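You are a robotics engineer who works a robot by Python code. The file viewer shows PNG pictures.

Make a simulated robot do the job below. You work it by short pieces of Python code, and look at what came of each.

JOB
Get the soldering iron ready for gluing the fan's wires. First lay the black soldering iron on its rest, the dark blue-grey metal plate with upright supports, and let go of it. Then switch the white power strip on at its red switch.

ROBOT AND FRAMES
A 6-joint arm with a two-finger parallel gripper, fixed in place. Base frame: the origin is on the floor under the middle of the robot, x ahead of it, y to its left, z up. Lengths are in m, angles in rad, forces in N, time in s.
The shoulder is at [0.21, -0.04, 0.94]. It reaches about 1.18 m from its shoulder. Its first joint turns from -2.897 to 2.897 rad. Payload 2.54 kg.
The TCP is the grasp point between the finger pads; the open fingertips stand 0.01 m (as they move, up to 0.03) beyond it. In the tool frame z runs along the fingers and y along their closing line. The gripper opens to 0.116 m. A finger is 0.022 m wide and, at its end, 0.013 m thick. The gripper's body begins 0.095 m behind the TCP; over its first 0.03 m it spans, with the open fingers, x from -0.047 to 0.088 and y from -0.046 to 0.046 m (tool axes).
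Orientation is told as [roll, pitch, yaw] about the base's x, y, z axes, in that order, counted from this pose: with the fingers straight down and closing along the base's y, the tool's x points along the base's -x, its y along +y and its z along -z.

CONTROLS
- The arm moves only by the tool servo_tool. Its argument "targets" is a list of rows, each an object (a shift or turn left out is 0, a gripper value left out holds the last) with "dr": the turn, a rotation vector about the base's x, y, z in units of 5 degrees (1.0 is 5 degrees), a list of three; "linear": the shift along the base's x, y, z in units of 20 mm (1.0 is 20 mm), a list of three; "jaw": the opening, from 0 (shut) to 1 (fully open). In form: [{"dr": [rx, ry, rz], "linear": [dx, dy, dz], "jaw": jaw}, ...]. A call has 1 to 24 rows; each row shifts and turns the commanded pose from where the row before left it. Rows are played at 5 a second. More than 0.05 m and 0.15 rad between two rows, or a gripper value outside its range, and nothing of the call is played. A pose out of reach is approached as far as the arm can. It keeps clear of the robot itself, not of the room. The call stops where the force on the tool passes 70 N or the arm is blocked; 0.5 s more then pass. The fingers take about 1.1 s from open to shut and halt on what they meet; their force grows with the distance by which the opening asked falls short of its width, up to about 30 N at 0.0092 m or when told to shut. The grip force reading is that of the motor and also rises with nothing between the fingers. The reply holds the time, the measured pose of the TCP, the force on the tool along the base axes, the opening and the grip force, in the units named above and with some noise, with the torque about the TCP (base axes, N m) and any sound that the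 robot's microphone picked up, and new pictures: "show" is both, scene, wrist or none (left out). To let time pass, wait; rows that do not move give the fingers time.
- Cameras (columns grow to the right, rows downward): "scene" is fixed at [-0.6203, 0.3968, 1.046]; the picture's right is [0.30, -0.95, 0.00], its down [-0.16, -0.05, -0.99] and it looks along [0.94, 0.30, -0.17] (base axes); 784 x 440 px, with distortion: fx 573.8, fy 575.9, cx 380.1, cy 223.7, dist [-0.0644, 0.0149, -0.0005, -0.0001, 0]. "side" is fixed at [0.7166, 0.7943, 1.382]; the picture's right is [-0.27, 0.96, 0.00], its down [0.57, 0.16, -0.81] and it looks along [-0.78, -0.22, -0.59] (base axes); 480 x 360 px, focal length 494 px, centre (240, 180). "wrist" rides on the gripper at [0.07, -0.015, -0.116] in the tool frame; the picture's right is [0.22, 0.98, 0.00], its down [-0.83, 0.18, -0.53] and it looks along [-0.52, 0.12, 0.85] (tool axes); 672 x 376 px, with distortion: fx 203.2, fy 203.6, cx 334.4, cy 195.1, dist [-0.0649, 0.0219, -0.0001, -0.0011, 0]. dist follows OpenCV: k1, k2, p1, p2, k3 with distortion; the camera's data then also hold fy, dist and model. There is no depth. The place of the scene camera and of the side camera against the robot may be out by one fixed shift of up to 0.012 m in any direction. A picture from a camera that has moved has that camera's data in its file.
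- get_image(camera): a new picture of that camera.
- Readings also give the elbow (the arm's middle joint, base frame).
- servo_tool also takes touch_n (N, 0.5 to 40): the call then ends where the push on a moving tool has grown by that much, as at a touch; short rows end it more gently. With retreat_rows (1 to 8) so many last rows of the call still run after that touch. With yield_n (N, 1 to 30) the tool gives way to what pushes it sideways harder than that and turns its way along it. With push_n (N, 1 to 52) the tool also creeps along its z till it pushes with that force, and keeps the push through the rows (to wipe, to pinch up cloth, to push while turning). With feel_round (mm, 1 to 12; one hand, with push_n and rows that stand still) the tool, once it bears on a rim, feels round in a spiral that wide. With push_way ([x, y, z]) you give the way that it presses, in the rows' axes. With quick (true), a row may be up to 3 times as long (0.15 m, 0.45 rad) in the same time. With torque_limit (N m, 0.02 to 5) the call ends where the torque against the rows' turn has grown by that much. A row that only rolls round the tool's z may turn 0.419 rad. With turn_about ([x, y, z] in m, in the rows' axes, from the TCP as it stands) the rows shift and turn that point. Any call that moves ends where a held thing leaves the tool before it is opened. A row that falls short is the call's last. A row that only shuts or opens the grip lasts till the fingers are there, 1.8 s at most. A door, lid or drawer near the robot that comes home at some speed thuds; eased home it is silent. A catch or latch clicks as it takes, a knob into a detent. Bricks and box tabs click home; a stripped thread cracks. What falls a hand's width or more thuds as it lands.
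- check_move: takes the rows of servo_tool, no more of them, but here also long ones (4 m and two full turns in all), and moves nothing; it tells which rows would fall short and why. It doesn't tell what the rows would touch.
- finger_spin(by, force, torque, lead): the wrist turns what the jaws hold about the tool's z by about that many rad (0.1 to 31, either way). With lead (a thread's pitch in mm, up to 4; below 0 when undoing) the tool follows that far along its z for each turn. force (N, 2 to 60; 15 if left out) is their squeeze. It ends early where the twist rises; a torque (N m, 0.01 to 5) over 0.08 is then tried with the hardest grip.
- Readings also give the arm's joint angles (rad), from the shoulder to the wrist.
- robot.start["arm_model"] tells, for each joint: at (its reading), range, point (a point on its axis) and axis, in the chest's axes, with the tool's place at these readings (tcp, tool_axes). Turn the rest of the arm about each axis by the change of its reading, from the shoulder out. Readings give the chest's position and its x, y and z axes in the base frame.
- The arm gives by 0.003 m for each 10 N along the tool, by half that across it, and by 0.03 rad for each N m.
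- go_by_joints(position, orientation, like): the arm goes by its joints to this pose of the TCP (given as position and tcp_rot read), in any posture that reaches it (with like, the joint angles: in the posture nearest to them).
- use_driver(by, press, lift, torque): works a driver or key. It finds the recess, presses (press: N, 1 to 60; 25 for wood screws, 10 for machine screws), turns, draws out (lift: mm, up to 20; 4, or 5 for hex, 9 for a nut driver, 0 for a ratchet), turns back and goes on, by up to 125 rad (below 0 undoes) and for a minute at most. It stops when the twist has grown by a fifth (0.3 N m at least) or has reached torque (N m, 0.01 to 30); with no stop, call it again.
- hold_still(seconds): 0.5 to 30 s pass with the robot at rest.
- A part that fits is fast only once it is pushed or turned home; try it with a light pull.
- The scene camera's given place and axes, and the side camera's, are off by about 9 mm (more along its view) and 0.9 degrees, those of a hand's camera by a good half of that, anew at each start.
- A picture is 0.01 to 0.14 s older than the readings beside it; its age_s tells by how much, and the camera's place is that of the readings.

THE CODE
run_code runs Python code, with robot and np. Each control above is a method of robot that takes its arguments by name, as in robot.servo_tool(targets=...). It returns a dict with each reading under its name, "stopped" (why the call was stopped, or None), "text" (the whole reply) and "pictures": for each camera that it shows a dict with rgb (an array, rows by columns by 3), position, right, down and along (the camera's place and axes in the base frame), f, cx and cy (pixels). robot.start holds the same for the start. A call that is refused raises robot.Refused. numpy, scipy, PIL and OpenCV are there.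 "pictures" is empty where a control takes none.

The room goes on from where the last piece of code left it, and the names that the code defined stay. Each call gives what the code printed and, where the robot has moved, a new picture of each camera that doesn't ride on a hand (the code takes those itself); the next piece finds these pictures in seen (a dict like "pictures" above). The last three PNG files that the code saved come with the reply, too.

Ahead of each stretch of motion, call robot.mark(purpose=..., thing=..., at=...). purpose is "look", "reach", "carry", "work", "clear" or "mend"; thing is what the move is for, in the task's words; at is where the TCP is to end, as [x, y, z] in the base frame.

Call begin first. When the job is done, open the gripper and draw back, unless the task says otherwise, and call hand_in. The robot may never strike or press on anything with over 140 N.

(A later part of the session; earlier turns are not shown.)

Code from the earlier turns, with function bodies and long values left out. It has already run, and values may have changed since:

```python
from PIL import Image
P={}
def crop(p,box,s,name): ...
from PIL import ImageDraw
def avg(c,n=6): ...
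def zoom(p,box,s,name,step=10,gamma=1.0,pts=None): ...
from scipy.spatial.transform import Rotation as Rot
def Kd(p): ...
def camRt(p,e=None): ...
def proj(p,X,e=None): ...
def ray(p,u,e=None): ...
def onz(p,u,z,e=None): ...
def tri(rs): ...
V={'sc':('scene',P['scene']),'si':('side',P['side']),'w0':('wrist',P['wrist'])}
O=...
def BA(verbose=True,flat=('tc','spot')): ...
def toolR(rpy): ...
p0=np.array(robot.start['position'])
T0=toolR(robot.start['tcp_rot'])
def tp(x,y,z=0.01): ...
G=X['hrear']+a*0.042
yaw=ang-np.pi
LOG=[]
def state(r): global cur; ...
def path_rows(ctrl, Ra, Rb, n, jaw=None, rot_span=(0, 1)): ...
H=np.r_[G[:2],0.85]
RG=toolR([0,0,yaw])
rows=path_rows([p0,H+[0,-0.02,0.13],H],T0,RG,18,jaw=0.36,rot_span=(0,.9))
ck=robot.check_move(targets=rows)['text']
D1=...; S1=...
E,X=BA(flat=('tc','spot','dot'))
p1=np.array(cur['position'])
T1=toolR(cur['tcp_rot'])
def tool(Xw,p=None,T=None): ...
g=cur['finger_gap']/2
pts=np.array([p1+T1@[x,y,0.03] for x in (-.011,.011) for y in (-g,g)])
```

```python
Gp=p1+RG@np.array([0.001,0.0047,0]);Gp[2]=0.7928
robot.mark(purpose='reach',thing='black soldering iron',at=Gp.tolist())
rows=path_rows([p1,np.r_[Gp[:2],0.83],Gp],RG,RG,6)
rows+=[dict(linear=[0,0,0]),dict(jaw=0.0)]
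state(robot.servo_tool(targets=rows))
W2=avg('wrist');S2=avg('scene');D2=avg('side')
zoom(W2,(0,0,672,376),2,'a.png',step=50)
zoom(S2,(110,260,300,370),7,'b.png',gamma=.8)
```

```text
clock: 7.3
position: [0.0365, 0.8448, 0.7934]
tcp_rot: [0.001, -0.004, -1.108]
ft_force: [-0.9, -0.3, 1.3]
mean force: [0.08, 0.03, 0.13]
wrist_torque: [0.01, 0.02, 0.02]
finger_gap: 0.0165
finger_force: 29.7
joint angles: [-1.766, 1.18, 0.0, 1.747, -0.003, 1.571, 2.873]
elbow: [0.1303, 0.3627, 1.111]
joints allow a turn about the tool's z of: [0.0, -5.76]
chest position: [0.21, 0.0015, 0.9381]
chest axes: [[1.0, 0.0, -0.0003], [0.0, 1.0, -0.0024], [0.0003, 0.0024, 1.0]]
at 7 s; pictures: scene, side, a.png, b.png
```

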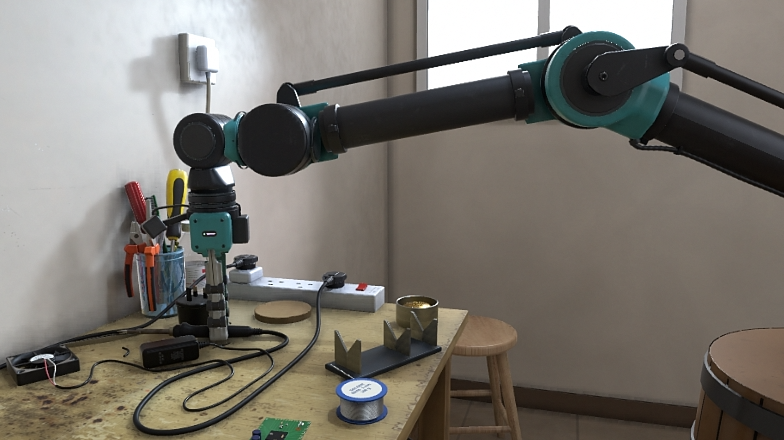

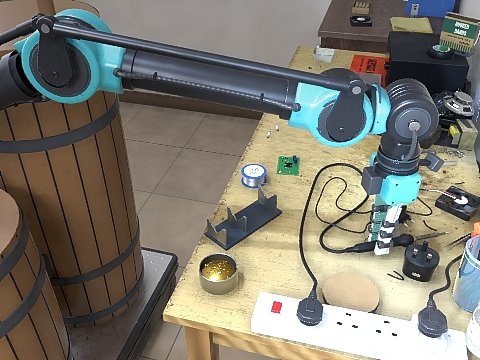

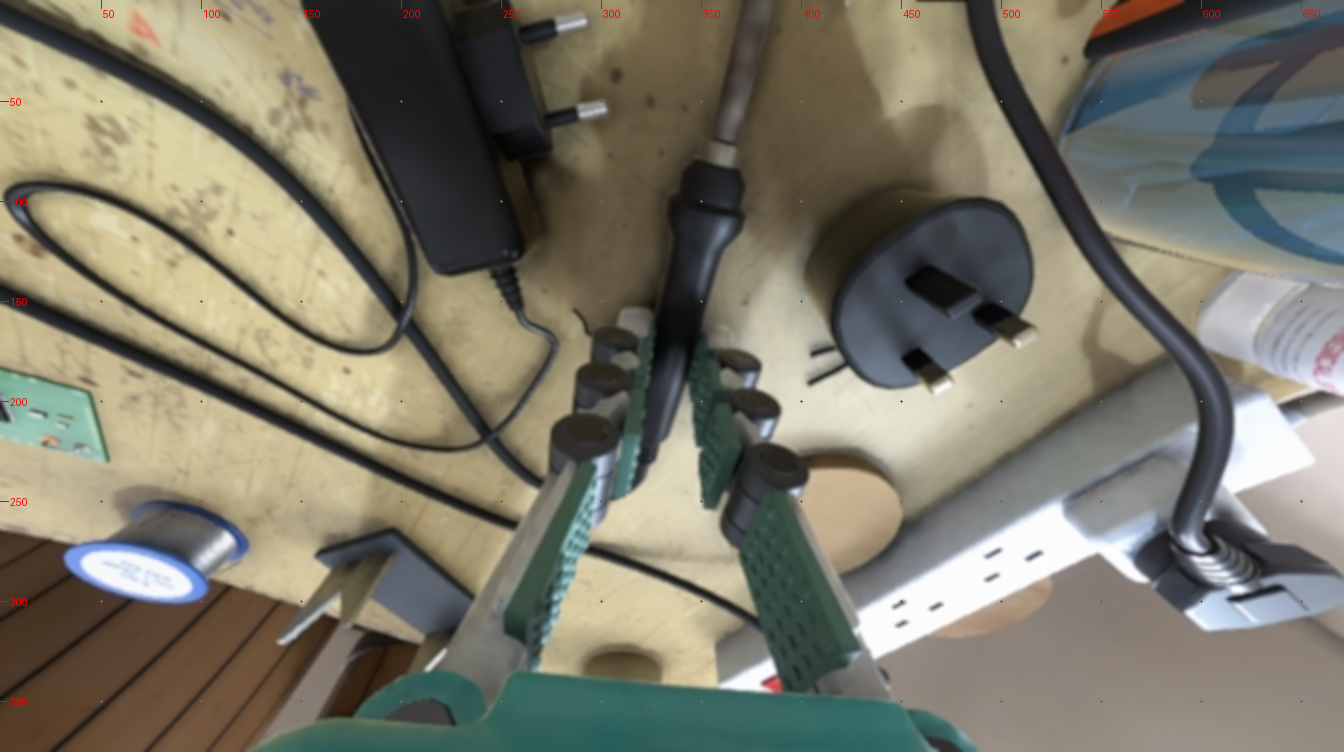

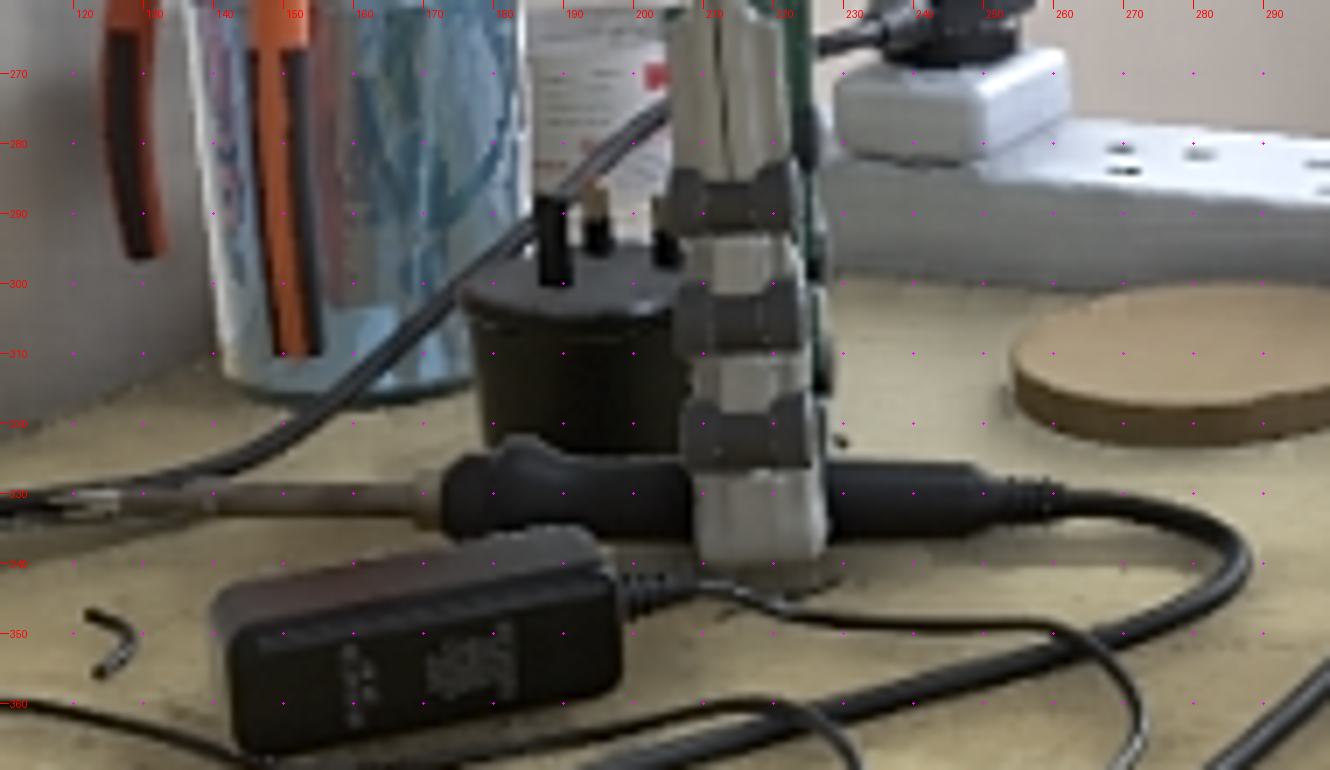

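```python
ax=X['S1N']-X['S3N'];ax[2]=0;ax/=np.linalg.norm(ax);yawR=np.arctan2(ax[1],ax[0])-np.pi
mid=(X['S2N']+X['S3N'])/2;print(np.degrees(yawR),mid)
M=np.array([0.088,0.71,0.853]);RM=toolR([0,0,yaw+(yawR-yaw)*0.5])
rows=path_rows([Gp,Gp+[0,0,0.06],[0.06,0.80,0.853],M],RG,RM,12,rot_span=(.25,1))
print(robot.check_move(targets=rows)['text'])
robot.mark(purpose='carry',thing='black soldering iron',at=[float(mid[0]),float(mid[1]),0.817])
state(robot.servo_tool(targets=rows))
W3=avg('wrist');S3=avg('scene');D3=avg('side')
zoom(W3,(0,0,672,376),2,'a.png',step=50)
zoom(S3,(0,220,480,440),3,'b.png',gamma=.8,step=50)
```

```text
-29.7267841627878 [0.07488057 0.57652401 0.78139883]
every row is in reach
clock: 10.0
position: [0.088, 0.709, 0.8523]
tcp_rot: [0.003, -0.001, -0.817]
ft_force: [0.7, 0.1, -0.6]
wrist_torque: [0.04, 0.03, -0.04]
finger_gap: 0.0165
finger_force: 29.7
joint angles: [-1.735, 0.738, 0.0, 2.014, -0.003, 1.569, 2.552]
elbow: [0.1607, 0.2572, 1.2716]
joints allow a turn about the tool's z of: [0.349, -5.411]
chest position: [0.21, 0.001, 0.9381]
chest axes: [[1.0, 0.0, -0.0003], [0.0, 1.0, -0.0019], [0.0003, 0.0019, 1.0]]
at 10 s; pictures: scene, side, a.png, b.png
```

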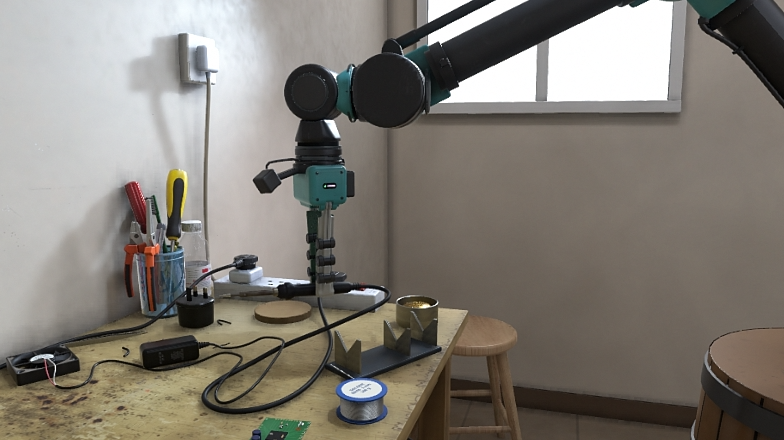

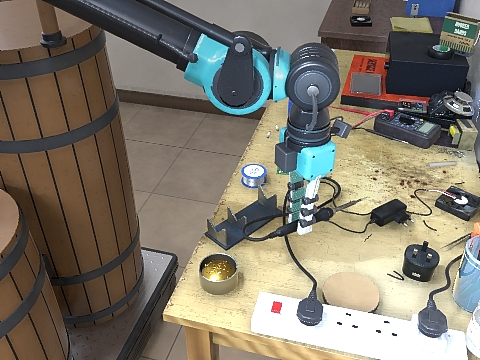

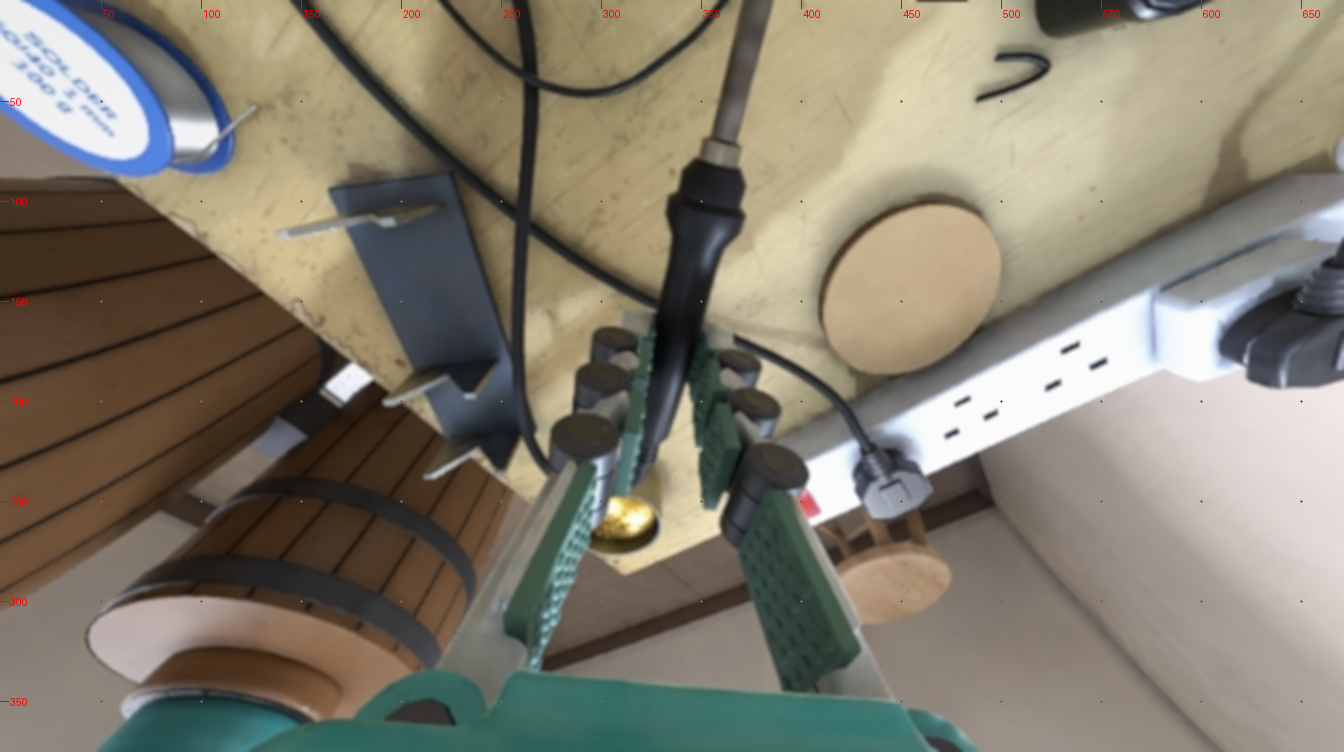

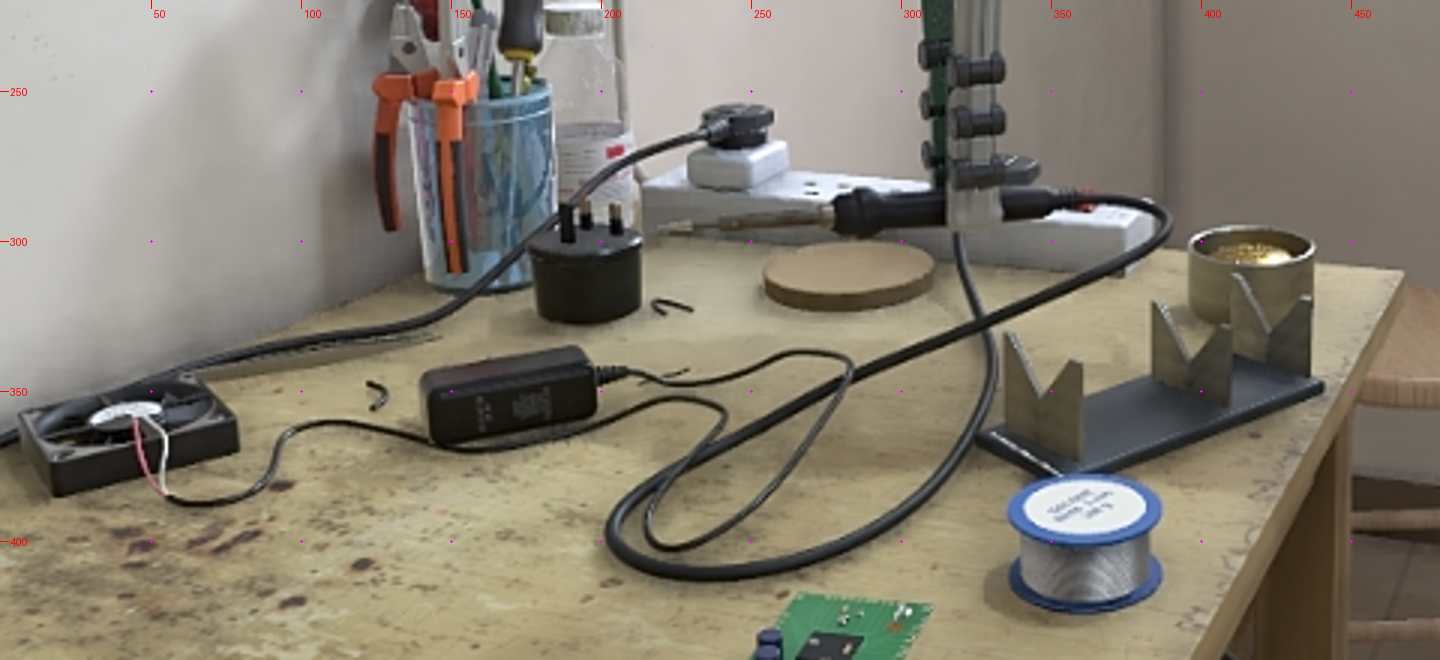

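```python
V['w3']=('wrist',W3)
zoom(D3,(190,150,400,330),7,'a.png')
zoom(W3,(125,70,345,300),6,'b.png',gamma=.8)
zoom(S3,(200,260,450,420),6,'c.png',gamma=.8)
import os; print(os.cpu_count())
```

```text
2
at 10 s; pictures: a.png, b.png, c.png
```

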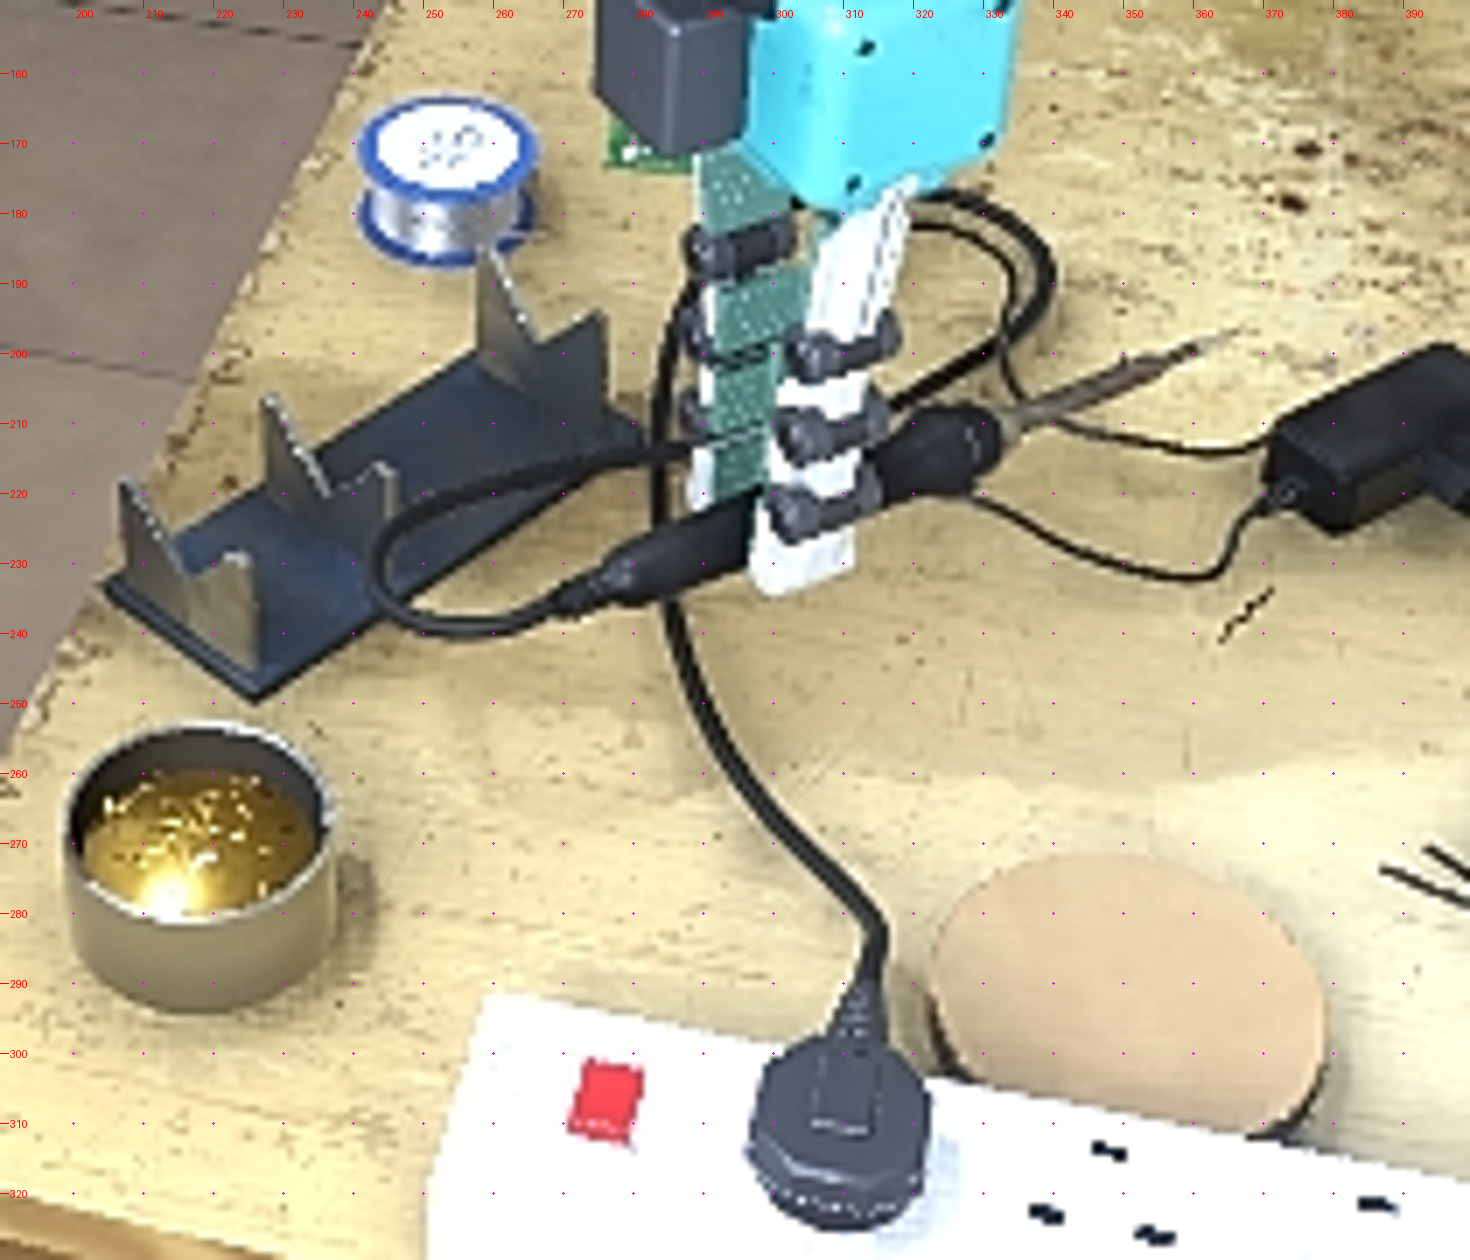

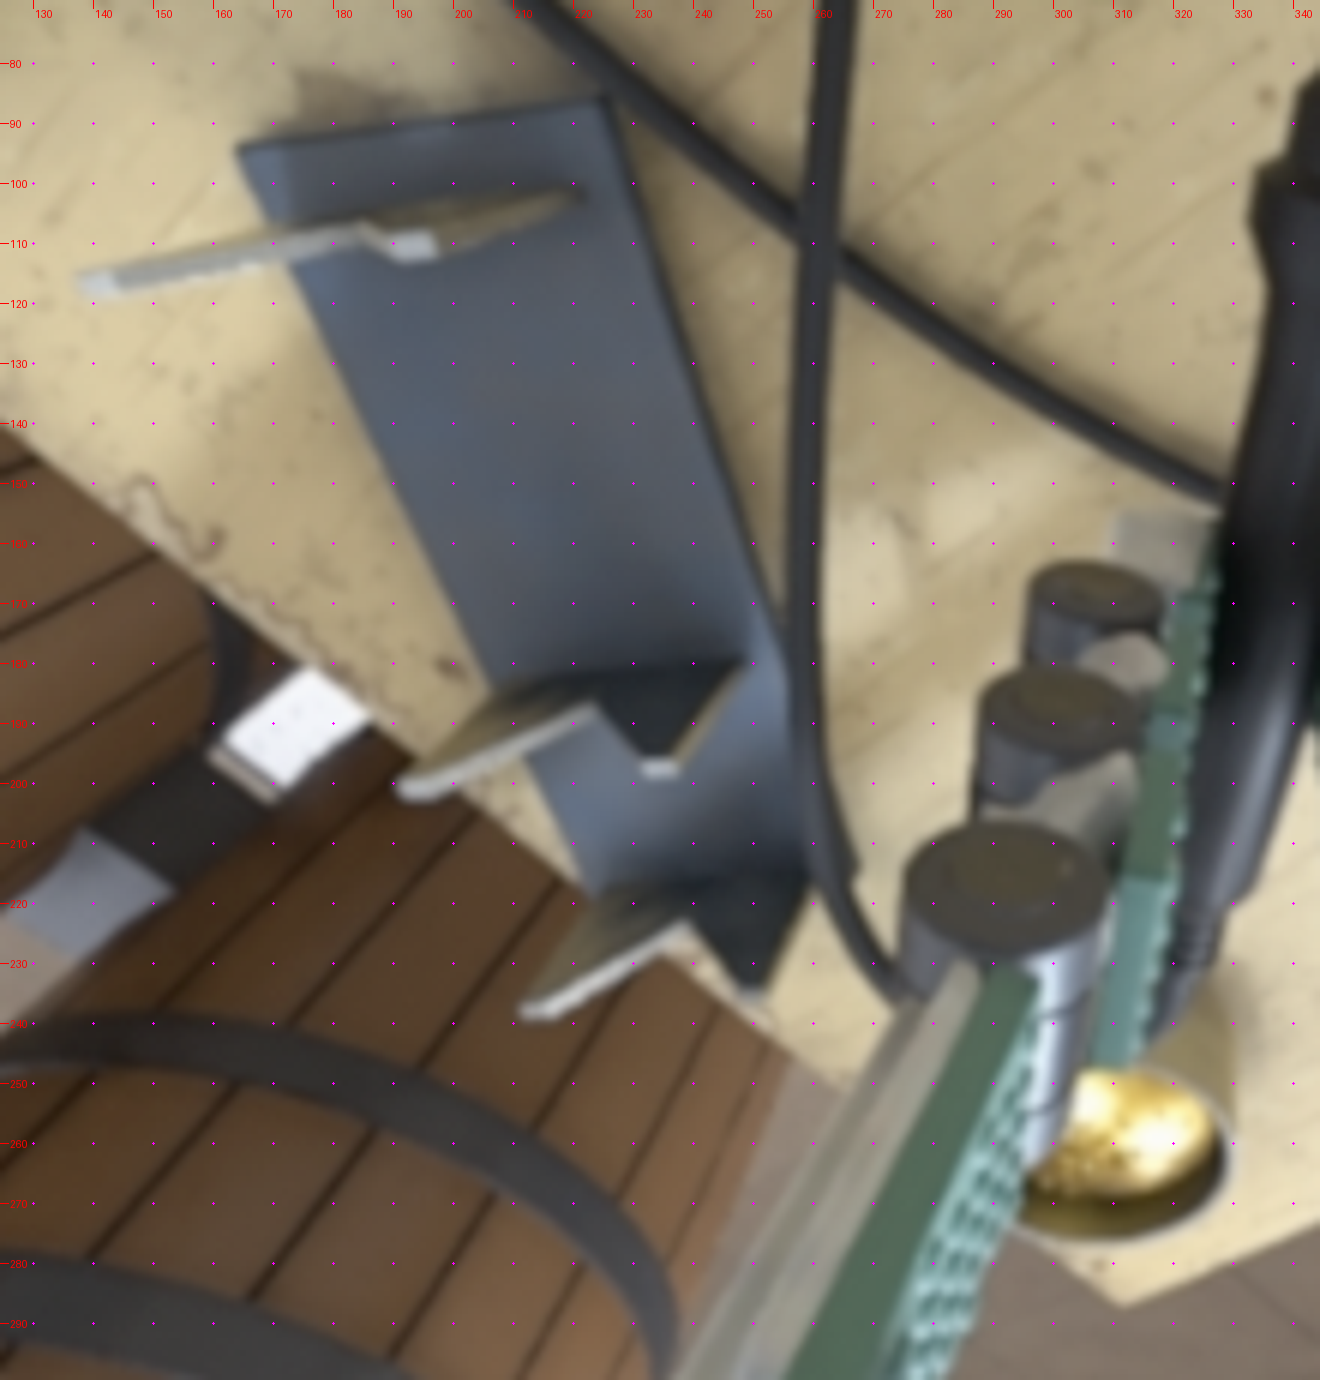

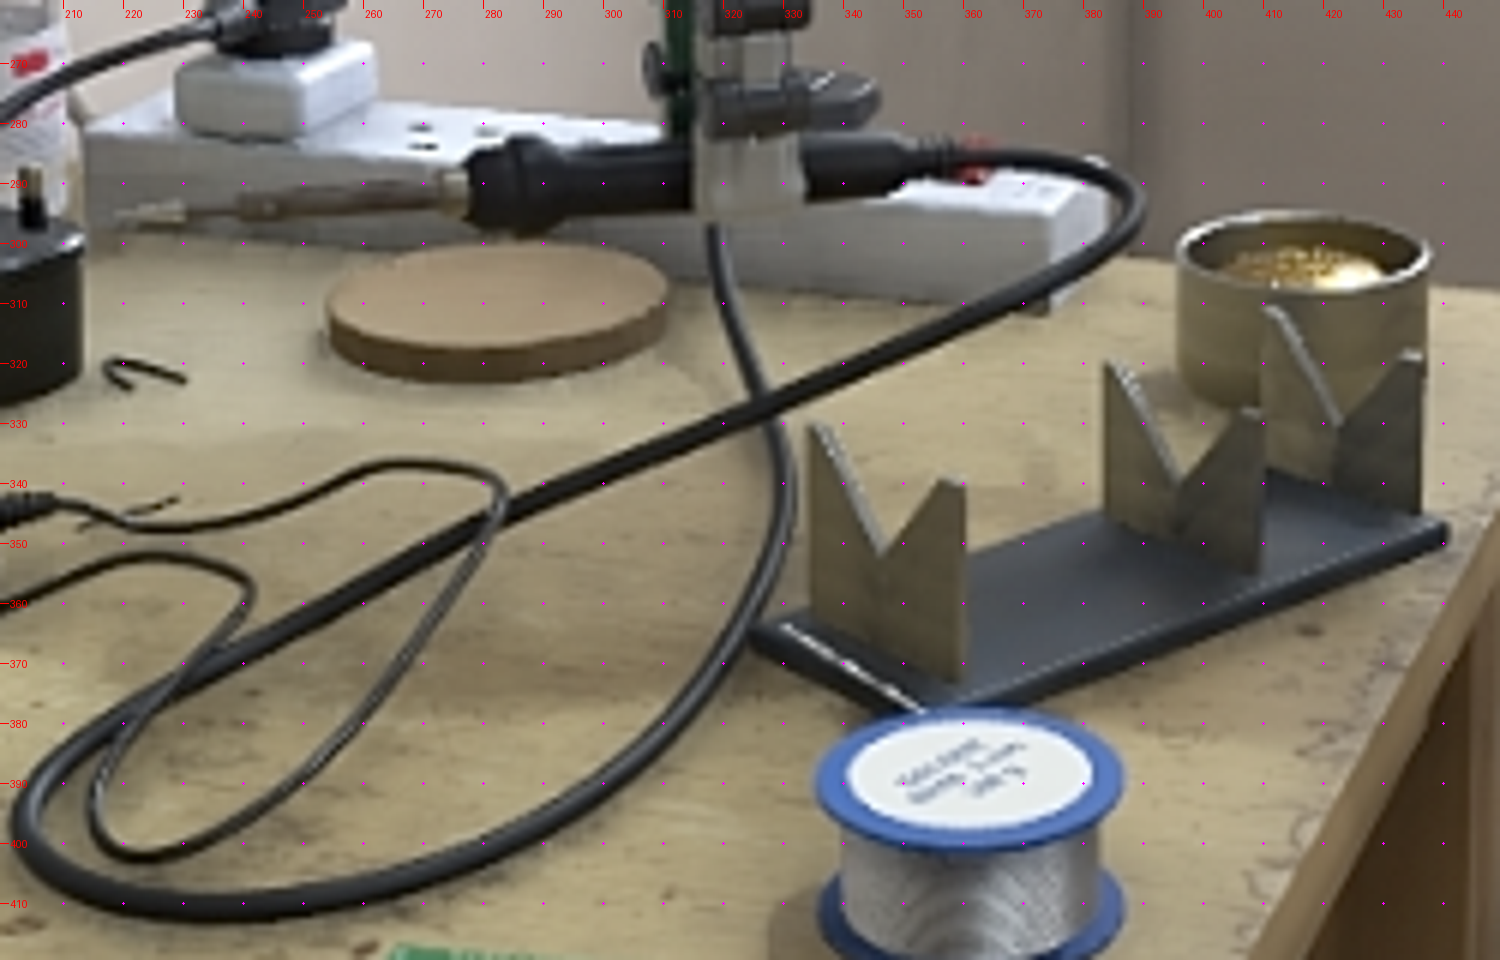

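```python
for n,u in dict(S1R=(140.5,116.8),S1L=(193.5,110.3),S1N=(185,107.8),S2R=(193.5,201.2),S2L=(234.6,197.5),S2N=(223.3,187.3),S3R=(213.5,238.2),S3L=(249.8,235.3),S3N=(238.3,223.5),spot=(199.3,180.4),tc=(311.8,287.3),u1=(488,49),u2=(497.5,28.5)).items(): O[n]['w3']=u
hf=O.pop('hfront');Xold=dict(X)
E,X=BA(False,flat=('tc','spot','dot'))
print(E)
for n in O:
    if 'w3' in O[n] or n=='sw': print(n,X[n].round(4),{v:(proj(V[v][1],X[n],E[V[v][0]])[0]-u).round(1).tolist() for v,u in O[n].items()})
p3=np.array(cur['position']);T3=toolR(cur['tcp_rot'])
for nm,us,ud in [('tip',(218.5,295.8),(367,196.7)),('screw',(241.5,294),(352.5,202.3)),('nut',(272,291.3),(335,209.3)),('relief end',(358.5,285.3),(268.5,236.4))]:
    q=tri([ray(S3,us,E['scene']),ray(D3,ud,E['side'])]);print(nm,((q-p3)@T3).round(4))
from scipy.interpolate import CubicSpline
def px(l,o,s): return np.array(l,float)/s+np.array(o)-.5
def resamp(Q,n):
    Q=np.array(Q,float);L=np.r_[0,np.cumsum(np.linalg.norm(np.diff(Q,axis=0),axis=1))]
    D=CubicSpline(L,Q)(np.linspace(0,L[-1],2000));L=np.r_[0,np.cumsum(np.linalg.norm(np.diff(D,axis=0),axis=1))]
    return np.array([np.interp(np.linspace(0,L[-1],n),L,D[:,k]) for k in range(Q.shape[1])]).T,L[-1]
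def match(pa,ea,A,pb,eb,B,n=250):
    A=resamp(A,n)[0];B=resamp(B,n)[0]
    ra=[ray(pa,u,ea) for u in A];rb=[ray(pb,u,eb) for u in B]
    va=np.array([r[1] for r in ra]);vb=np.array([r[1] for r in rb]);c=np.cross(va[:,None],vb[None]);c/=np.linalg.norm(c,axis=2,keepdims=True)
    C=np.abs(c@(ra[0][0]-rb[0][0]))+.0003
    Dp=np.full((n+1,n+1),1e9);Dp[0,0]=0
    for i in range(n):
        for j in range(n): Dp[i+1,j+1]=C[i,j]+min(Dp[i,j],Dp[i,j+1],Dp[i+1,j])
    i=j=n;out=[]
    while i>0 and j>0:
        out.append(tri([ra[i-1],rb[j-1]]));k=np.argmin([Dp[i-1,j-1],Dp[i-1,j],Dp[i,j-1]])
        i-=k in(0,1);j-=k in(0,2)
    from scipy.signal import savgol_filter
    return savgol_filter(np.array(out[::-1]),21,2,axis=0)
A3=px([(955,155),(1010,157),(1070,165),(1115,178),(1136,205),(1120,237),(1080,265),(1000,303),(900,348),(770,405),(640,458),(505,513),(380,580),(260,643),(160,698),(80,750),(30,800),(25,835),(60,878),(130,901),(230,909),(340,895),(460,862),(570,807),(660,735),(730,650),(772,565),(787,480),(770,405),(740,330),(720,270),(714,220),(716,160),(735,112)],(200,260),6)
B3=px([(553,608),(510,622),(460,627),(410,615),(380,585),(382,545),(420,512),(480,490),(560,470),(660,452),(780,432),(895,402),(960,370),(1015,333),(1045,285),(1030,238),(980,203),(920,190),(850,190),(790,205),(735,240),(690,295),(668,360),(659,450),(662,540),(680,640),(715,730),(770,815),(835,880),(875,925),(873,975)],(190,150),7)
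C3=match(S3,E['scene'],A3,D3,E['side'],B3)
A0=px([(568,367),(620,372),(660,387),(668,403),(640,428),(580,448),(500,468),(420,490),(330,516),(250,543),(170,580),(105,635),(68,695),(75,740),(130,768),(200,771),(290,756),(380,720),(470,665),(560,600),(650,530),(730,462),(780,395),(794,330),(795,260),(802,205),(823,172)],(120,240),4)
B0=px([(828,451),(780,458),(735,448),(708,415),(715,370),(765,322),(855,260),(915,212),(942,160),(925,100),(875,45),(810,22),(750,32),(700,70),(665,140),(635,230),(612,320),(603,400),(612,480),(645,555),(676,605),(672,645)],(180,160),5)
C0=match(P['scene'],E['scene'],A0,P['side'],E['side'],B0)
def dec(C): return np.vstack([C[:-6:10],C[-1]])
c0,L0=resamp(dec(C0),30);c3,L3=resamp(dec(C3),30);print(L0,L3);print(np.c_[c0,c3].round(3))
print('spool',tri([ray(P['scene'],(361,389),E['scene']),ray(P['side'],(253.5,171),E['side'])]),'pcb',[onz(P['side'],u,.762,E['side']).round(3) for u in [(276,173),(298,175),(299,157),(279,155)]])
```

```text
{'scene': array([ 0.00138955, -0.00147021, -0.01069292,  0.00635852, -0.00505039,
        0.00175628]), 'side': array([-0.00933836,  0.00204076, -0.00087095, -0.00203095,  0.00151148,
        0.01016511]), 'wrist': array([ 0.00132492,  0.00051098,  0.00525008, -0.00349848, -0.00898275,
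        0.01615054])}
S1L [-0.0074  0.6482  0.8076] {'sc': [0.4, -0.1], 'si': [0.0, 0.0], 'w0': [-0.2, 0.0], 'w1': [0.9, 0.1], 'w3': [-0.3, -0.5]}
S1R [-0.029   0.6111  0.8074] {'sc': [0.2, 0.0], 'si': [-0.6, -0.2], 'w0': [0.3, -0.1], 'w1': [1.5, 0.5], 'w3': [-0.1, -0.5]}
S1N [-0.0183  0.63    0.7861] {'sc': [0.2, -0.2], 'si': [0.1, -0.0], 'w0': [0.1, -0.1], 'w1': [1.6, -0.4], 'w3': [-0.6, 0.0]}
S2L [0.0633 0.6072 0.8017] {'sc': [0.2, 0.1], 'si': [0.3, 0.3], 'w0': [0.2, 0.3], 'w3': [-0.2, -0.0]}
S2R [0.0418 0.5699 0.8016] {'sc': [-0.0, -0.1], 'si': [-0.1, -0.1], 'w0': [-0.1, 0.1], 'w3': [-0.0, -0.1]}
S2N [0.052  0.5888 0.7797] {'sc': [-0.2, 0.0], 'si': [0.0, -0.1], 'w0': [-0.2, -0.2], 'w3': [0.1, 0.1]}
S3L [0.1059 0.5818 0.8023] {'sc': [0.2, 0.6], 'si': [0.4, 0.1], 'w0': [0.3, -0.0], 'w1': [0.1, 0.1], 'w3': [-0.1, 0.3]}
S3R [0.0849 0.5447 0.8023] {'sc': [0.2, 0.1], 'si': [0.3, -0.3], 'w0': [-0.1, 0.2], 'w3': [0.1, -0.0]}
S3N [0.0951 0.5635 0.781 ] {'sc': [0.3, 0.3], 'si': [-0.0, 0.1], 'w0': [0.7, -0.8], 'w3': [0.4, 0.5]}
sw [0.2401 0.7038 0.7921] {'sc': [-0.2, 0.5], 'si': [-0.1, -0.1], 'w0': [0.1, 0.3], 'w1': [0.0, 0.2]}
tc [0.2716 0.5305 0.7582] {'sc': [0.2, -0.2], 'si': [-0.0, -0.1], 'w0': [0.3, -0.2], 'w3': [0.2, 0.3]}
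spot [0.0311 0.5545 0.7586] {'sc': [-0.2, 0.4], 'si': [-0.1, 0.4], 'w0': [0.0, 0.0], 'w3': [-0.1, 0.2]}
u1 [0.0962 0.8647 0.7592] {'si': [-0.1, 0.1], 'w0': [-0.3, -0.1], 'w1': [-0.6, 0.1], 'sc': [0.1, 0.2], 'w3': [0.6, 0.0]}
u2 [0.0864 0.8747 0.7589] {'si': [-0.2, 0.2], 'w0': [-1.2, -0.1], 'w1': [-0.7, 0.2], 'w3': [0.7, -0.2]}
tip [0.1415 0.0031 0.0163]
screw [0.1109 0.0022 0.0177]
nut [0.0708 0.0028 0.0185]
relief end [-0.0588  0.0013  0.026 ]
0.8172927603578672 0.8281934211832619
[[ 0.062  0.792  0.765  0.129  0.667  0.827]
 [ 0.069  0.766  0.763  0.138  0.642  0.824]
 [ 0.049  0.747  0.76   0.121  0.621  0.82 ]
 [ 0.022  0.748  0.761  0.094  0.622  0.814]
 [-0.003  0.761  0.762  0.071  0.638  0.809]
 [-0.027  0.776  0.762  0.05   0.656  0.803]
 [-0.051  0.791  0.762  0.03   0.675  0.796]
 [-0.075  0.806  0.762  0.011  0.695  0.789]
 [-0.101  0.816  0.762 -0.01   0.715  0.783]
 [-0.129  0.819  0.762 -0.032  0.731  0.776]
 [-0.157  0.813  0.762 -0.057  0.744  0.771]
 [-0.182  0.802  0.76  -0.082  0.756  0.766]
 [-0.204  0.784  0.76  -0.11   0.761  0.764]
 [-0.212  0.758  0.761 -0.137  0.752  0.763]
 [-0.2    0.733  0.761 -0.151  0.728  0.762]
 [-0.176  0.718  0.76  -0.147  0.7    0.761]
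 [-0.149  0.711  0.761 -0.129  0.678  0.761]
 [-0.121  0.708  0.761 -0.104  0.666  0.761]
 [-0.093  0.706  0.761 -0.076  0.661  0.762]
 [-0.065  0.705  0.761 -0.047  0.661  0.761]
 [-0.036  0.705  0.761 -0.019  0.665  0.76 ]
 [-0.008  0.705  0.76   0.009  0.671  0.758]
 [ 0.02   0.706  0.76   0.037  0.678  0.759]
 [ 0.048  0.709  0.76   0.064  0.686  0.763]
 [ 0.075  0.714  0.763  0.09   0.698  0.765]
 [ 0.102  0.723  0.764  0.114  0.712  0.767]
 [ 0.128  0.732  0.771  0.137  0.728  0.773]
 [ 0.151  0.742  0.783  0.159  0.744  0.782]
 [ 0.176  0.751  0.794  0.182  0.755  0.796]
 [ 0.202  0.754  0.803  0.205  0.757  0.811]]
spool [-0.10410792  0.58178074  0.78375438] pcb [array([-0.139,  0.623,  0.762]), array([-0.144,  0.671,  0.762]), array([-0.214,  0.66 ,  0.762]), array([-0.211,  0.615,  0.762])]
at 10 s; pictures: none, as the robot has not moved
```

```python
import time
ax=X['S1N']-X['S3N'];ax[2]=0;ax/=np.linalg.norm(ax);yawR=np.arctan2(ax[1],ax[0])-np.pi
mid=(X['S2N']+X['S3N'])/2;RR=toolR([0,0,yawR]);lat=RR[:,1]
ZT=0.7585
sup=[((X[k+'N']-mid)@ax,X[k+'N'][2],X[k+'L'][2]) for k in('S3','S2','S1')];print(sup,np.degrees(yawR),mid)
def boxd(*q):
    q=np.stack(q,-1);return np.linalg.norm(np.maximum(q,0),axis=-1)+np.minimum(q.max(-1),0)
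def sdf(Q,p,T):
    z=Q[:,2];a=(Q-mid)@ax;b=(Q-mid)@lat
    d=[boxd(z-ZT,0.5305-Q[:,1],Q[:,0]-.272),boxd(np.abs(a-.041)-.074,np.abs(b)-.026,z-ZT-.006)]
    for s,zn,zt in sup: d.append(boxd(np.abs(a-s)-.0015,np.abs(b)-.023,np.maximum(z-zt,((z-zn)*.02-np.abs(b)*.022)/.0297)))
    d.append(boxd(np.hypot(Q[:,0]+.104,Q[:,1]-.582)-.025,z-.784));d.append(boxd(np.hypot(Q[:,0]-.185,Q[:,1]-.595)-.031,z-.792))
    q=(Q-p)@T;r=np.hypot(q[:,1],q[:,2]-.023)
    d.append(np.minimum(boxd(r-.009,np.abs(q[:,0]-.011)-.053),boxd(r-.003,np.abs(q[:,0]-.1)-.04)))
    d.append(boxd(np.abs(q[:,0])-.011,np.abs(q[:,1])-.022,q[:,2]-.03))
    return np.array(d)-.003
ci=c0[::-1].copy();ci[:,2]=np.maximum(ci[:,2],ZT+.003);ci[6:-3,2]=ZT+.003
e0=np.diff(ci,axis=0);N=len(e0);l=np.linalg.norm(e0,axis=1).mean()
tn=np.vstack([e0[0],e0,-RG[:,0]]);tn/=np.linalg.norm(tn,axis=1,keepdims=True)
cr=np.cross(tn[:-1],tn[1:]);sn=np.linalg.norm(cr,axis=1,keepdims=True)+1e-12;w0=cr/sn*np.arcsin(sn)
m=6;Wm=np.clip(((np.arange(N*m)+.5)/m)[:,None]-np.arange(N)[None],0,1)
att=(ci[-1]-Gp)@RG
def skew(v):
    S=np.zeros(v.shape[:-1]+(3,3));S[...,0,1]=-v[...,2];S[...,0,2]=v[...,1];S[...,1,2]=-v[...,0];return S-np.swapaxes(S,-1,-2)
Dm=np.zeros((N+1,N));Dm[np.arange(N),np.arange(N)]=1;Dm[np.arange(1,N+1),np.arange(N)]=-1
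def simulate(poses,Lg,mu,al,Rs=None,it=25):
    Rs=np.tile(np.eye(3),(N,1,1)) if Rs is None else Rs.copy()
    kb=Lg**3/l;w=l/m;kc=w/1e-4;ke=3e3;out=[]
    def geo(Rs):
        e=np.einsum('nij,nj->ni',Rs,e0);return e,ci[0]+Wm@e
    for p,T in poses:
        Qp=geo(Rs)[1];end=p+T@att;Re=T@RG.T
        def bend(Rs):
            A=np.concatenate([np.eye(3)[None],Rs,Re[None]])
            loc=Rot.from_matrix(np.swapaxes(A[:-1],1,2)@A[1:]@Rot.from_rotvec((1-al)*w0).as_matrix()).as_rotvec()
            return np.einsum('nij,nj->ni',A[:-1],loc)
        fn=None
        for k in range(it):
            e,Q=geo(Rs);d=sdf(Q,p,T);o,s=np.nonzero(d<5e-5)
            n=np.stack([(sdf(Q+1e-5*np.eye(3)[a],p,T)-d)[o,s]/1e-5 for a in range(3)],1)
            f=np.minimum(kc*np.maximum(-d,0).sum(0),.15);fn=f if fn is None else .85*fn+.15*f
            def en(Rs):
                e,Q=geo(Rs)
                return kb/2*(bend(Rs)**2).sum()+w*Q[:,2].sum()+kc/2*(np.minimum(sdf(Q,p,T),0)**2).sum()+ke/2*((ci[0]+e.sum(0)-end)**2).sum()+((mu*fn+.01*w)*np.sqrt(((Q-Qp)**2).sum(1)+1e-8)).sum()
            cw=(mu*fn+.01*w)/np.sqrt(((Q-Qp)**2).sum(1)+(1e-8 if k else 4e-6))
            gq=cw[:,None]*(Q-Qp);gq[:,2]+=w;Hq=cw[:,None,None]*np.eye(3)
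            np.add.at(gq,s,kc*np.minimum(d[o,s],0)[:,None]*n);np.add.at(Hq,s,kc*n[:,:,None]*n[:,None,:])
            ge=Wm.T@gq+ke*(ci[0]+e.sum(0)-end)
            He=(WW@Hq.reshape(-1,9)).reshape(N,N,3,3)+ke*np.eye(3)
            S=skew(e);g=np.cross(e,ge)+kb*Dm.T@bend(Rs)
            Hh=-(S[:,None]@He@S[None])+kb*(Dm.T@Dm)[:,:,None,None]*np.eye(3)
            dx=-np.linalg.solve(Hh.transpose(0,2,1,3).reshape(3*N,3*N),g.ravel()).reshape(N,3)
            t=min(1,.003/(np.linalg.norm(Wm@np.cross(dx,e),axis=1).max()+1e-9));E0=en(Rs)
            for _ in range(6):
                Rn=Rot.from_rotvec(t*dx).as_matrix()@Rs
                if en(Rn)<E0: break
                t*=.4
            Rs=Rn
        out.append(np.vstack([ci[0],ci[0]+np.cumsum(geo(Rs)[0],0)]))
    return Rs,out
WW=(Wm.T[:,None,:]*Wm.T[None]).reshape(N*N,-1)
def poses_of(rows,p,T,step=.005):
    out=[];p=np.array(p,float)
    for r in rows:
        d=np.array(r.get('linear',[0,0,0]))*.02;rv=np.radians(np.array(r.get('dr',[0,0,0]))*5)
        k=int(max(np.linalg.norm(d),np.linalg.norm(rv)*.1)/step)+1
        for i in range(k): p=p+d/k;T=Rot.from_rotvec(rv/k).as_matrix()@T;out.append((p,T))
    return out
ps1=poses_of(rows,Gp,RG);fits={}
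t0=time.time()
for par in [(.15,.5,1),(.22,.5,1),(.15,.5,.6),(.11,.5,1)]:
    Rs,out=simulate(ps1,*par,it=15);fits[par]=(Rs,out[-1]);print(par,np.sqrt(((out[-1]-c3[::-1])**2).mean(0)).round(4),time.time()-t0)
def plan_view(curves,name):
    im=Image.new('RGB',(1200,1100),'white');d=ImageDraw.Draw(im)
    f=lambda q:((q[0]+.28)*2000,(0.86-q[1])*2000);g=lambda q:((q[0]+.28)*2000,1080-(q[2]-.74)*2000)
    d.line([f((-.3,.53)),f((.272,.53)),f((.272,.9))],fill='gray')
    d.polygon([f(mid+ax*a+lat*b) for a,b in[(-.033,-.026),(.115,-.026),(.115,.026),(-.033,.026)]],outline='black')
    for k in('S1','S2','S3'): d.line([f(X[k+'L']),f(X[k+'R'])],fill='black',width=4);d.line([g(X[k+c]) for c in 'LNR'],fill='black',width=2)
    for c,r in[((-.104,.582),.025),((.185,.595),.031)]: d.ellipse([*f((c[0]-r,c[1]+r)),*f((c[0]+r,c[1]-r))],outline='black')
    for C,col in zip(curves,['black','red','green','blue','orange','purple','cyan','brown']):
        d.line([f(q) for q in C],fill=col,width=3);d.line([g(q) for q in C],fill=col,width=2)
    im.save(name)
plan_view([c3]+[v[1] for v in fits.values()]+[c0],'a.png')
```

```text
[(np.float64(-0.024980127053523093), np.float64(0.7810327890576729), np.float64(0.802336314480605)), (np.float64(0.02498012705352309), np.float64(0.7797186240211651), np.float64(0.801672452197188)), (np.float64(0.10646024641686533), np.float64(0.7861212840396552), np.float64(0.8075790602410762))] -30.401289540557457 [0.0735198  0.57611535 0.78037571]
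(0.15, 0.5, 1) [0.0024 0.0059 0.0039] 1.2887563705444336
(0.22, 0.5, 1) [0.004  0.0084 0.0088] 2.5364694595336914
(0.15, 0.5, 0.6) [0.0099 0.0166 0.0068] 3.7719814777374268
(0.11, 0.5, 1) [0.0048 0.0121 0.008 ] 5.052278757095337
at 10 s; pictures: a.png
```

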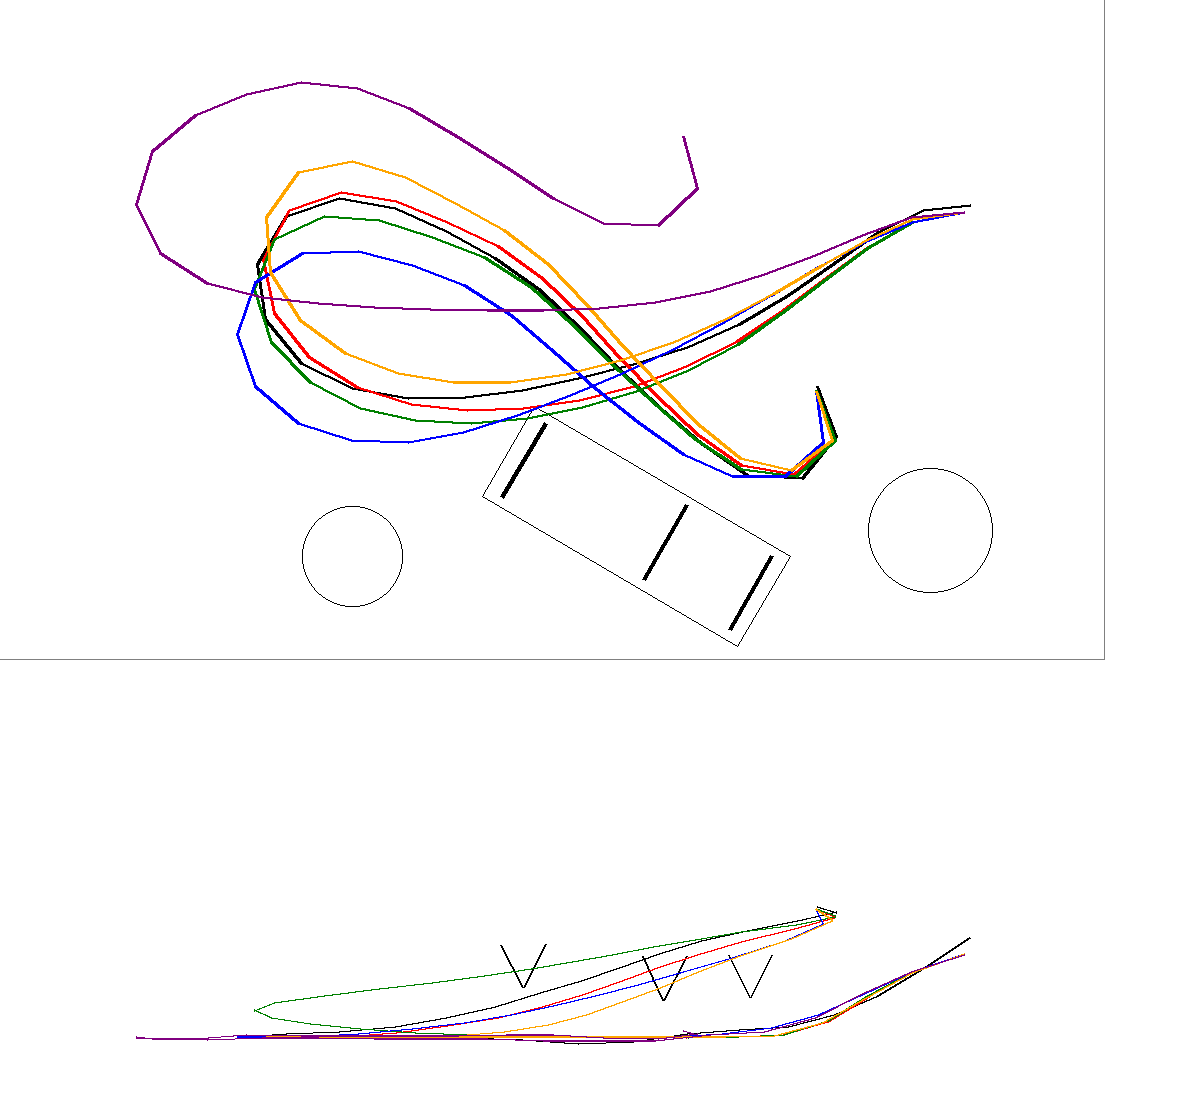

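```python
fits={}
for par in [(.15,.7,1),(.165,.7,1),(.165,1.,1),(.18,1.,1),(.16,1.,.9)]:
    Rs,out=simulate(ps1,*par,it=20);fits[par]=(Rs,out[-1]);print(par,np.sqrt(((out[-1]-c3[::-1])**2).mean(0)).round(4))
RP=Rot.from_rotvec(-lat*np.radians(2.2)).as_matrix()@RR;print('iron axis',RP@[1,0,-.045])
Fin=np.r_[mid[:2],0.816];Hov=np.r_[mid[:2],0.845]
def cand(ctrl,n=12,span=(0,1)):
    return path_rows([M]+ctrl+[Hov],RM,RP,n,rot_span=span)+path_rows([Hov,Fin],RP,RP,4)
up=np.array([0,0,1.])
cands={'direct':cand([Hov+.02*up]),'high':cand([M+.04*up,Hov+.07*up]),'viaX':cand([[.17,.63,.84],[.16,.54,.84]]),'over':cand([[.08,.62,.88],[.05,.49,.87]]),'via-X':cand([[.03,.65,.89],[.0,.55,.88]])}
def rel(C): return np.c_[(C-mid)@ax,(C-mid)@lat,C[:,2]]
for par,nm in [((.165,.7,1),'a.png'),((.18,1.,1),'b.png')]:
    res=[]
    for k,r in cands.items():
        Rs,out=simulate(poses_of(r,M,RM,.003),*par,Rs=fits[par][0],it=20);res.append(out[-1]);print(k,rel(out[-1])[::-1][:12].round(3).tolist())
    plan_view(res,nm)
```

```text
(0.15, 0.7, 1) [0.0027 0.0062 0.0038]
(0.165, 0.7, 1) [0.0024 0.0055 0.003 ]
(0.165, 1.0, 1) [0.0026 0.0054 0.0029]
(0.18, 1.0, 1) [0.0025 0.0053 0.0025]
(0.16, 1.0, 0.9) [0.0032 0.0045 0.0036]
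iron axis [-0.86335647  0.50655436  0.00657902]
direct [[-0.062, -0.002, 0.791], [-0.085, -0.014, 0.788], [-0.079, -0.04, 0.785], [-0.053, -0.049, 0.784], [-0.025, -0.043, 0.783], [0.0, -0.032, 0.782], [0.025, -0.019, 0.781], [0.05, -0.005, 0.78], [0.075, 0.008, 0.779], [0.101, 0.017, 0.776], [0.129, 0.02, 0.773], [0.157, 0.02, 0.77]]
high [[-0.062, -0.002, 0.791], [-0.085, -0.013, 0.787], [-0.081, -0.039, 0.782], [-0.057, -0.053, 0.783], [-0.029, -0.053, 0.788], [-0.002, -0.05, 0.795], [0.024, -0.045, 0.804], [0.049, -0.04, 0.815], [0.074, -0.037, 0.828], [0.1, -0.039, 0.84], [0.125, -0.046, 0.85], [0.15, -0.055, 0.859]]
viaX [[-0.062, -0.002, 0.791], [-0.087, -0.012, 0.789], [-0.085, -0.038, 0.786], [-0.06, -0.051, 0.783], [-0.032, -0.047, 0.781], [-0.007, -0.036, 0.779], [0.018, -0.022, 0.777], [0.041, -0.006, 0.774], [0.065, 0.008, 0.772], [0.091, 0.018, 0.769], [0.119, 0.02, 0.766], [0.147, 0.018, 0.764]]
over [[-0.062, -0.002, 0.791], [-0.085, -0.013, 0.786], [-0.081, -0.039, 0.782], [-0.057, -0.053, 0.782], [-0.03, -0.054, 0.786], [-0.002, -0.052, 0.793], [0.024, -0.048, 0.802], [0.05, -0.044, 0.813], [0.075, -0.043, 0.825], [0.101, -0.046, 0.836], [0.126, -0.054, 0.845], [0.151, -0.065, 0.853]]
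via-X [[-0.062, -0.002, 0.791], [-0.085, -0.013, 0.786], [-0.081, -0.039, 0.781], [-0.057, -0.053, 0.78], [-0.03, -0.055, 0.784], [-0.002, -0.054, 0.791], [0.024, -0.052, 0.799], [0.05, -0.051, 0.81], [0.076, -0.051, 0.822], [0.102, -0.056, 0.832], [0.127, -0.065, 0.839], [0.152, -0.077, 0.845]]
direct [[-0.062, -0.002, 0.791], [-0.085, -0.013, 0.787], [-0.081, -0.04, 0.783], [-0.057, -0.053, 0.784], [-0.029, -0.053, 0.789], [-0.002, -0.049, 0.797], [0.024, -0.045, 0.806], [0.049, -0.039, 0.817], [0.074, -0.036, 0.83], [0.099, -0.038, 0.842], [0.125, -0.045, 0.852], [0.15, -0.055, 0.861]]
high [[-0.062, -0.002, 0.79], [-0.087, -0.01, 0.788], [-0.088, -0.037, 0.785], [-0.067, -0.054, 0.781], [-0.04, -0.059, 0.778], [-0.012, -0.059, 0.775], [0.017, -0.058, 0.773], [0.045, -0.057, 0.771], [0.072, -0.061, 0.769], [0.098, -0.072, 0.767], [0.118, -0.092, 0.764], [0.133, -0.116, 0.762]]
viaX [[-0.062, -0.002, 0.791], [-0.087, -0.012, 0.789], [-0.085, -0.038, 0.787], [-0.06, -0.051, 0.785], [-0.032, -0.047, 0.783], [-0.007, -0.036, 0.781], [0.018, -0.022, 0.779], [0.041, -0.006, 0.777], [0.065, 0.008, 0.774], [0.091, 0.018, 0.771], [0.119, 0.02, 0.767], [0.147, 0.018, 0.765]]
over [[-0.062, -0.002, 0.791], [-0.085, -0.013, 0.787], [-0.081, -0.04, 0.783], [-0.057, -0.053, 0.784], [-0.029, -0.053, 0.789], [-0.002, -0.05, 0.796], [0.024, -0.045, 0.806], [0.049, -0.041, 0.817], [0.074, -0.038, 0.83], [0.099, -0.04, 0.842], [0.125, -0.047, 0.851], [0.15, -0.057, 0.86]]
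via-X [[-0.062, -0.002, 0.791], [-0.085, -0.013, 0.786], [-0.081, -0.039, 0.781], [-0.057, -0.053, 0.781], [-0.03, -0.055, 0.786], [-0.002, -0.054, 0.792], [0.024, -0.052, 0.801], [0.05, -0.049, 0.812], [0.076, -0.05, 0.824], [0.102, -0.054, 0.834], [0.127, -0.063, 0.841], [0.152, -0.075, 0.847]]
at 10 s; pictures: a.png, b.png
```

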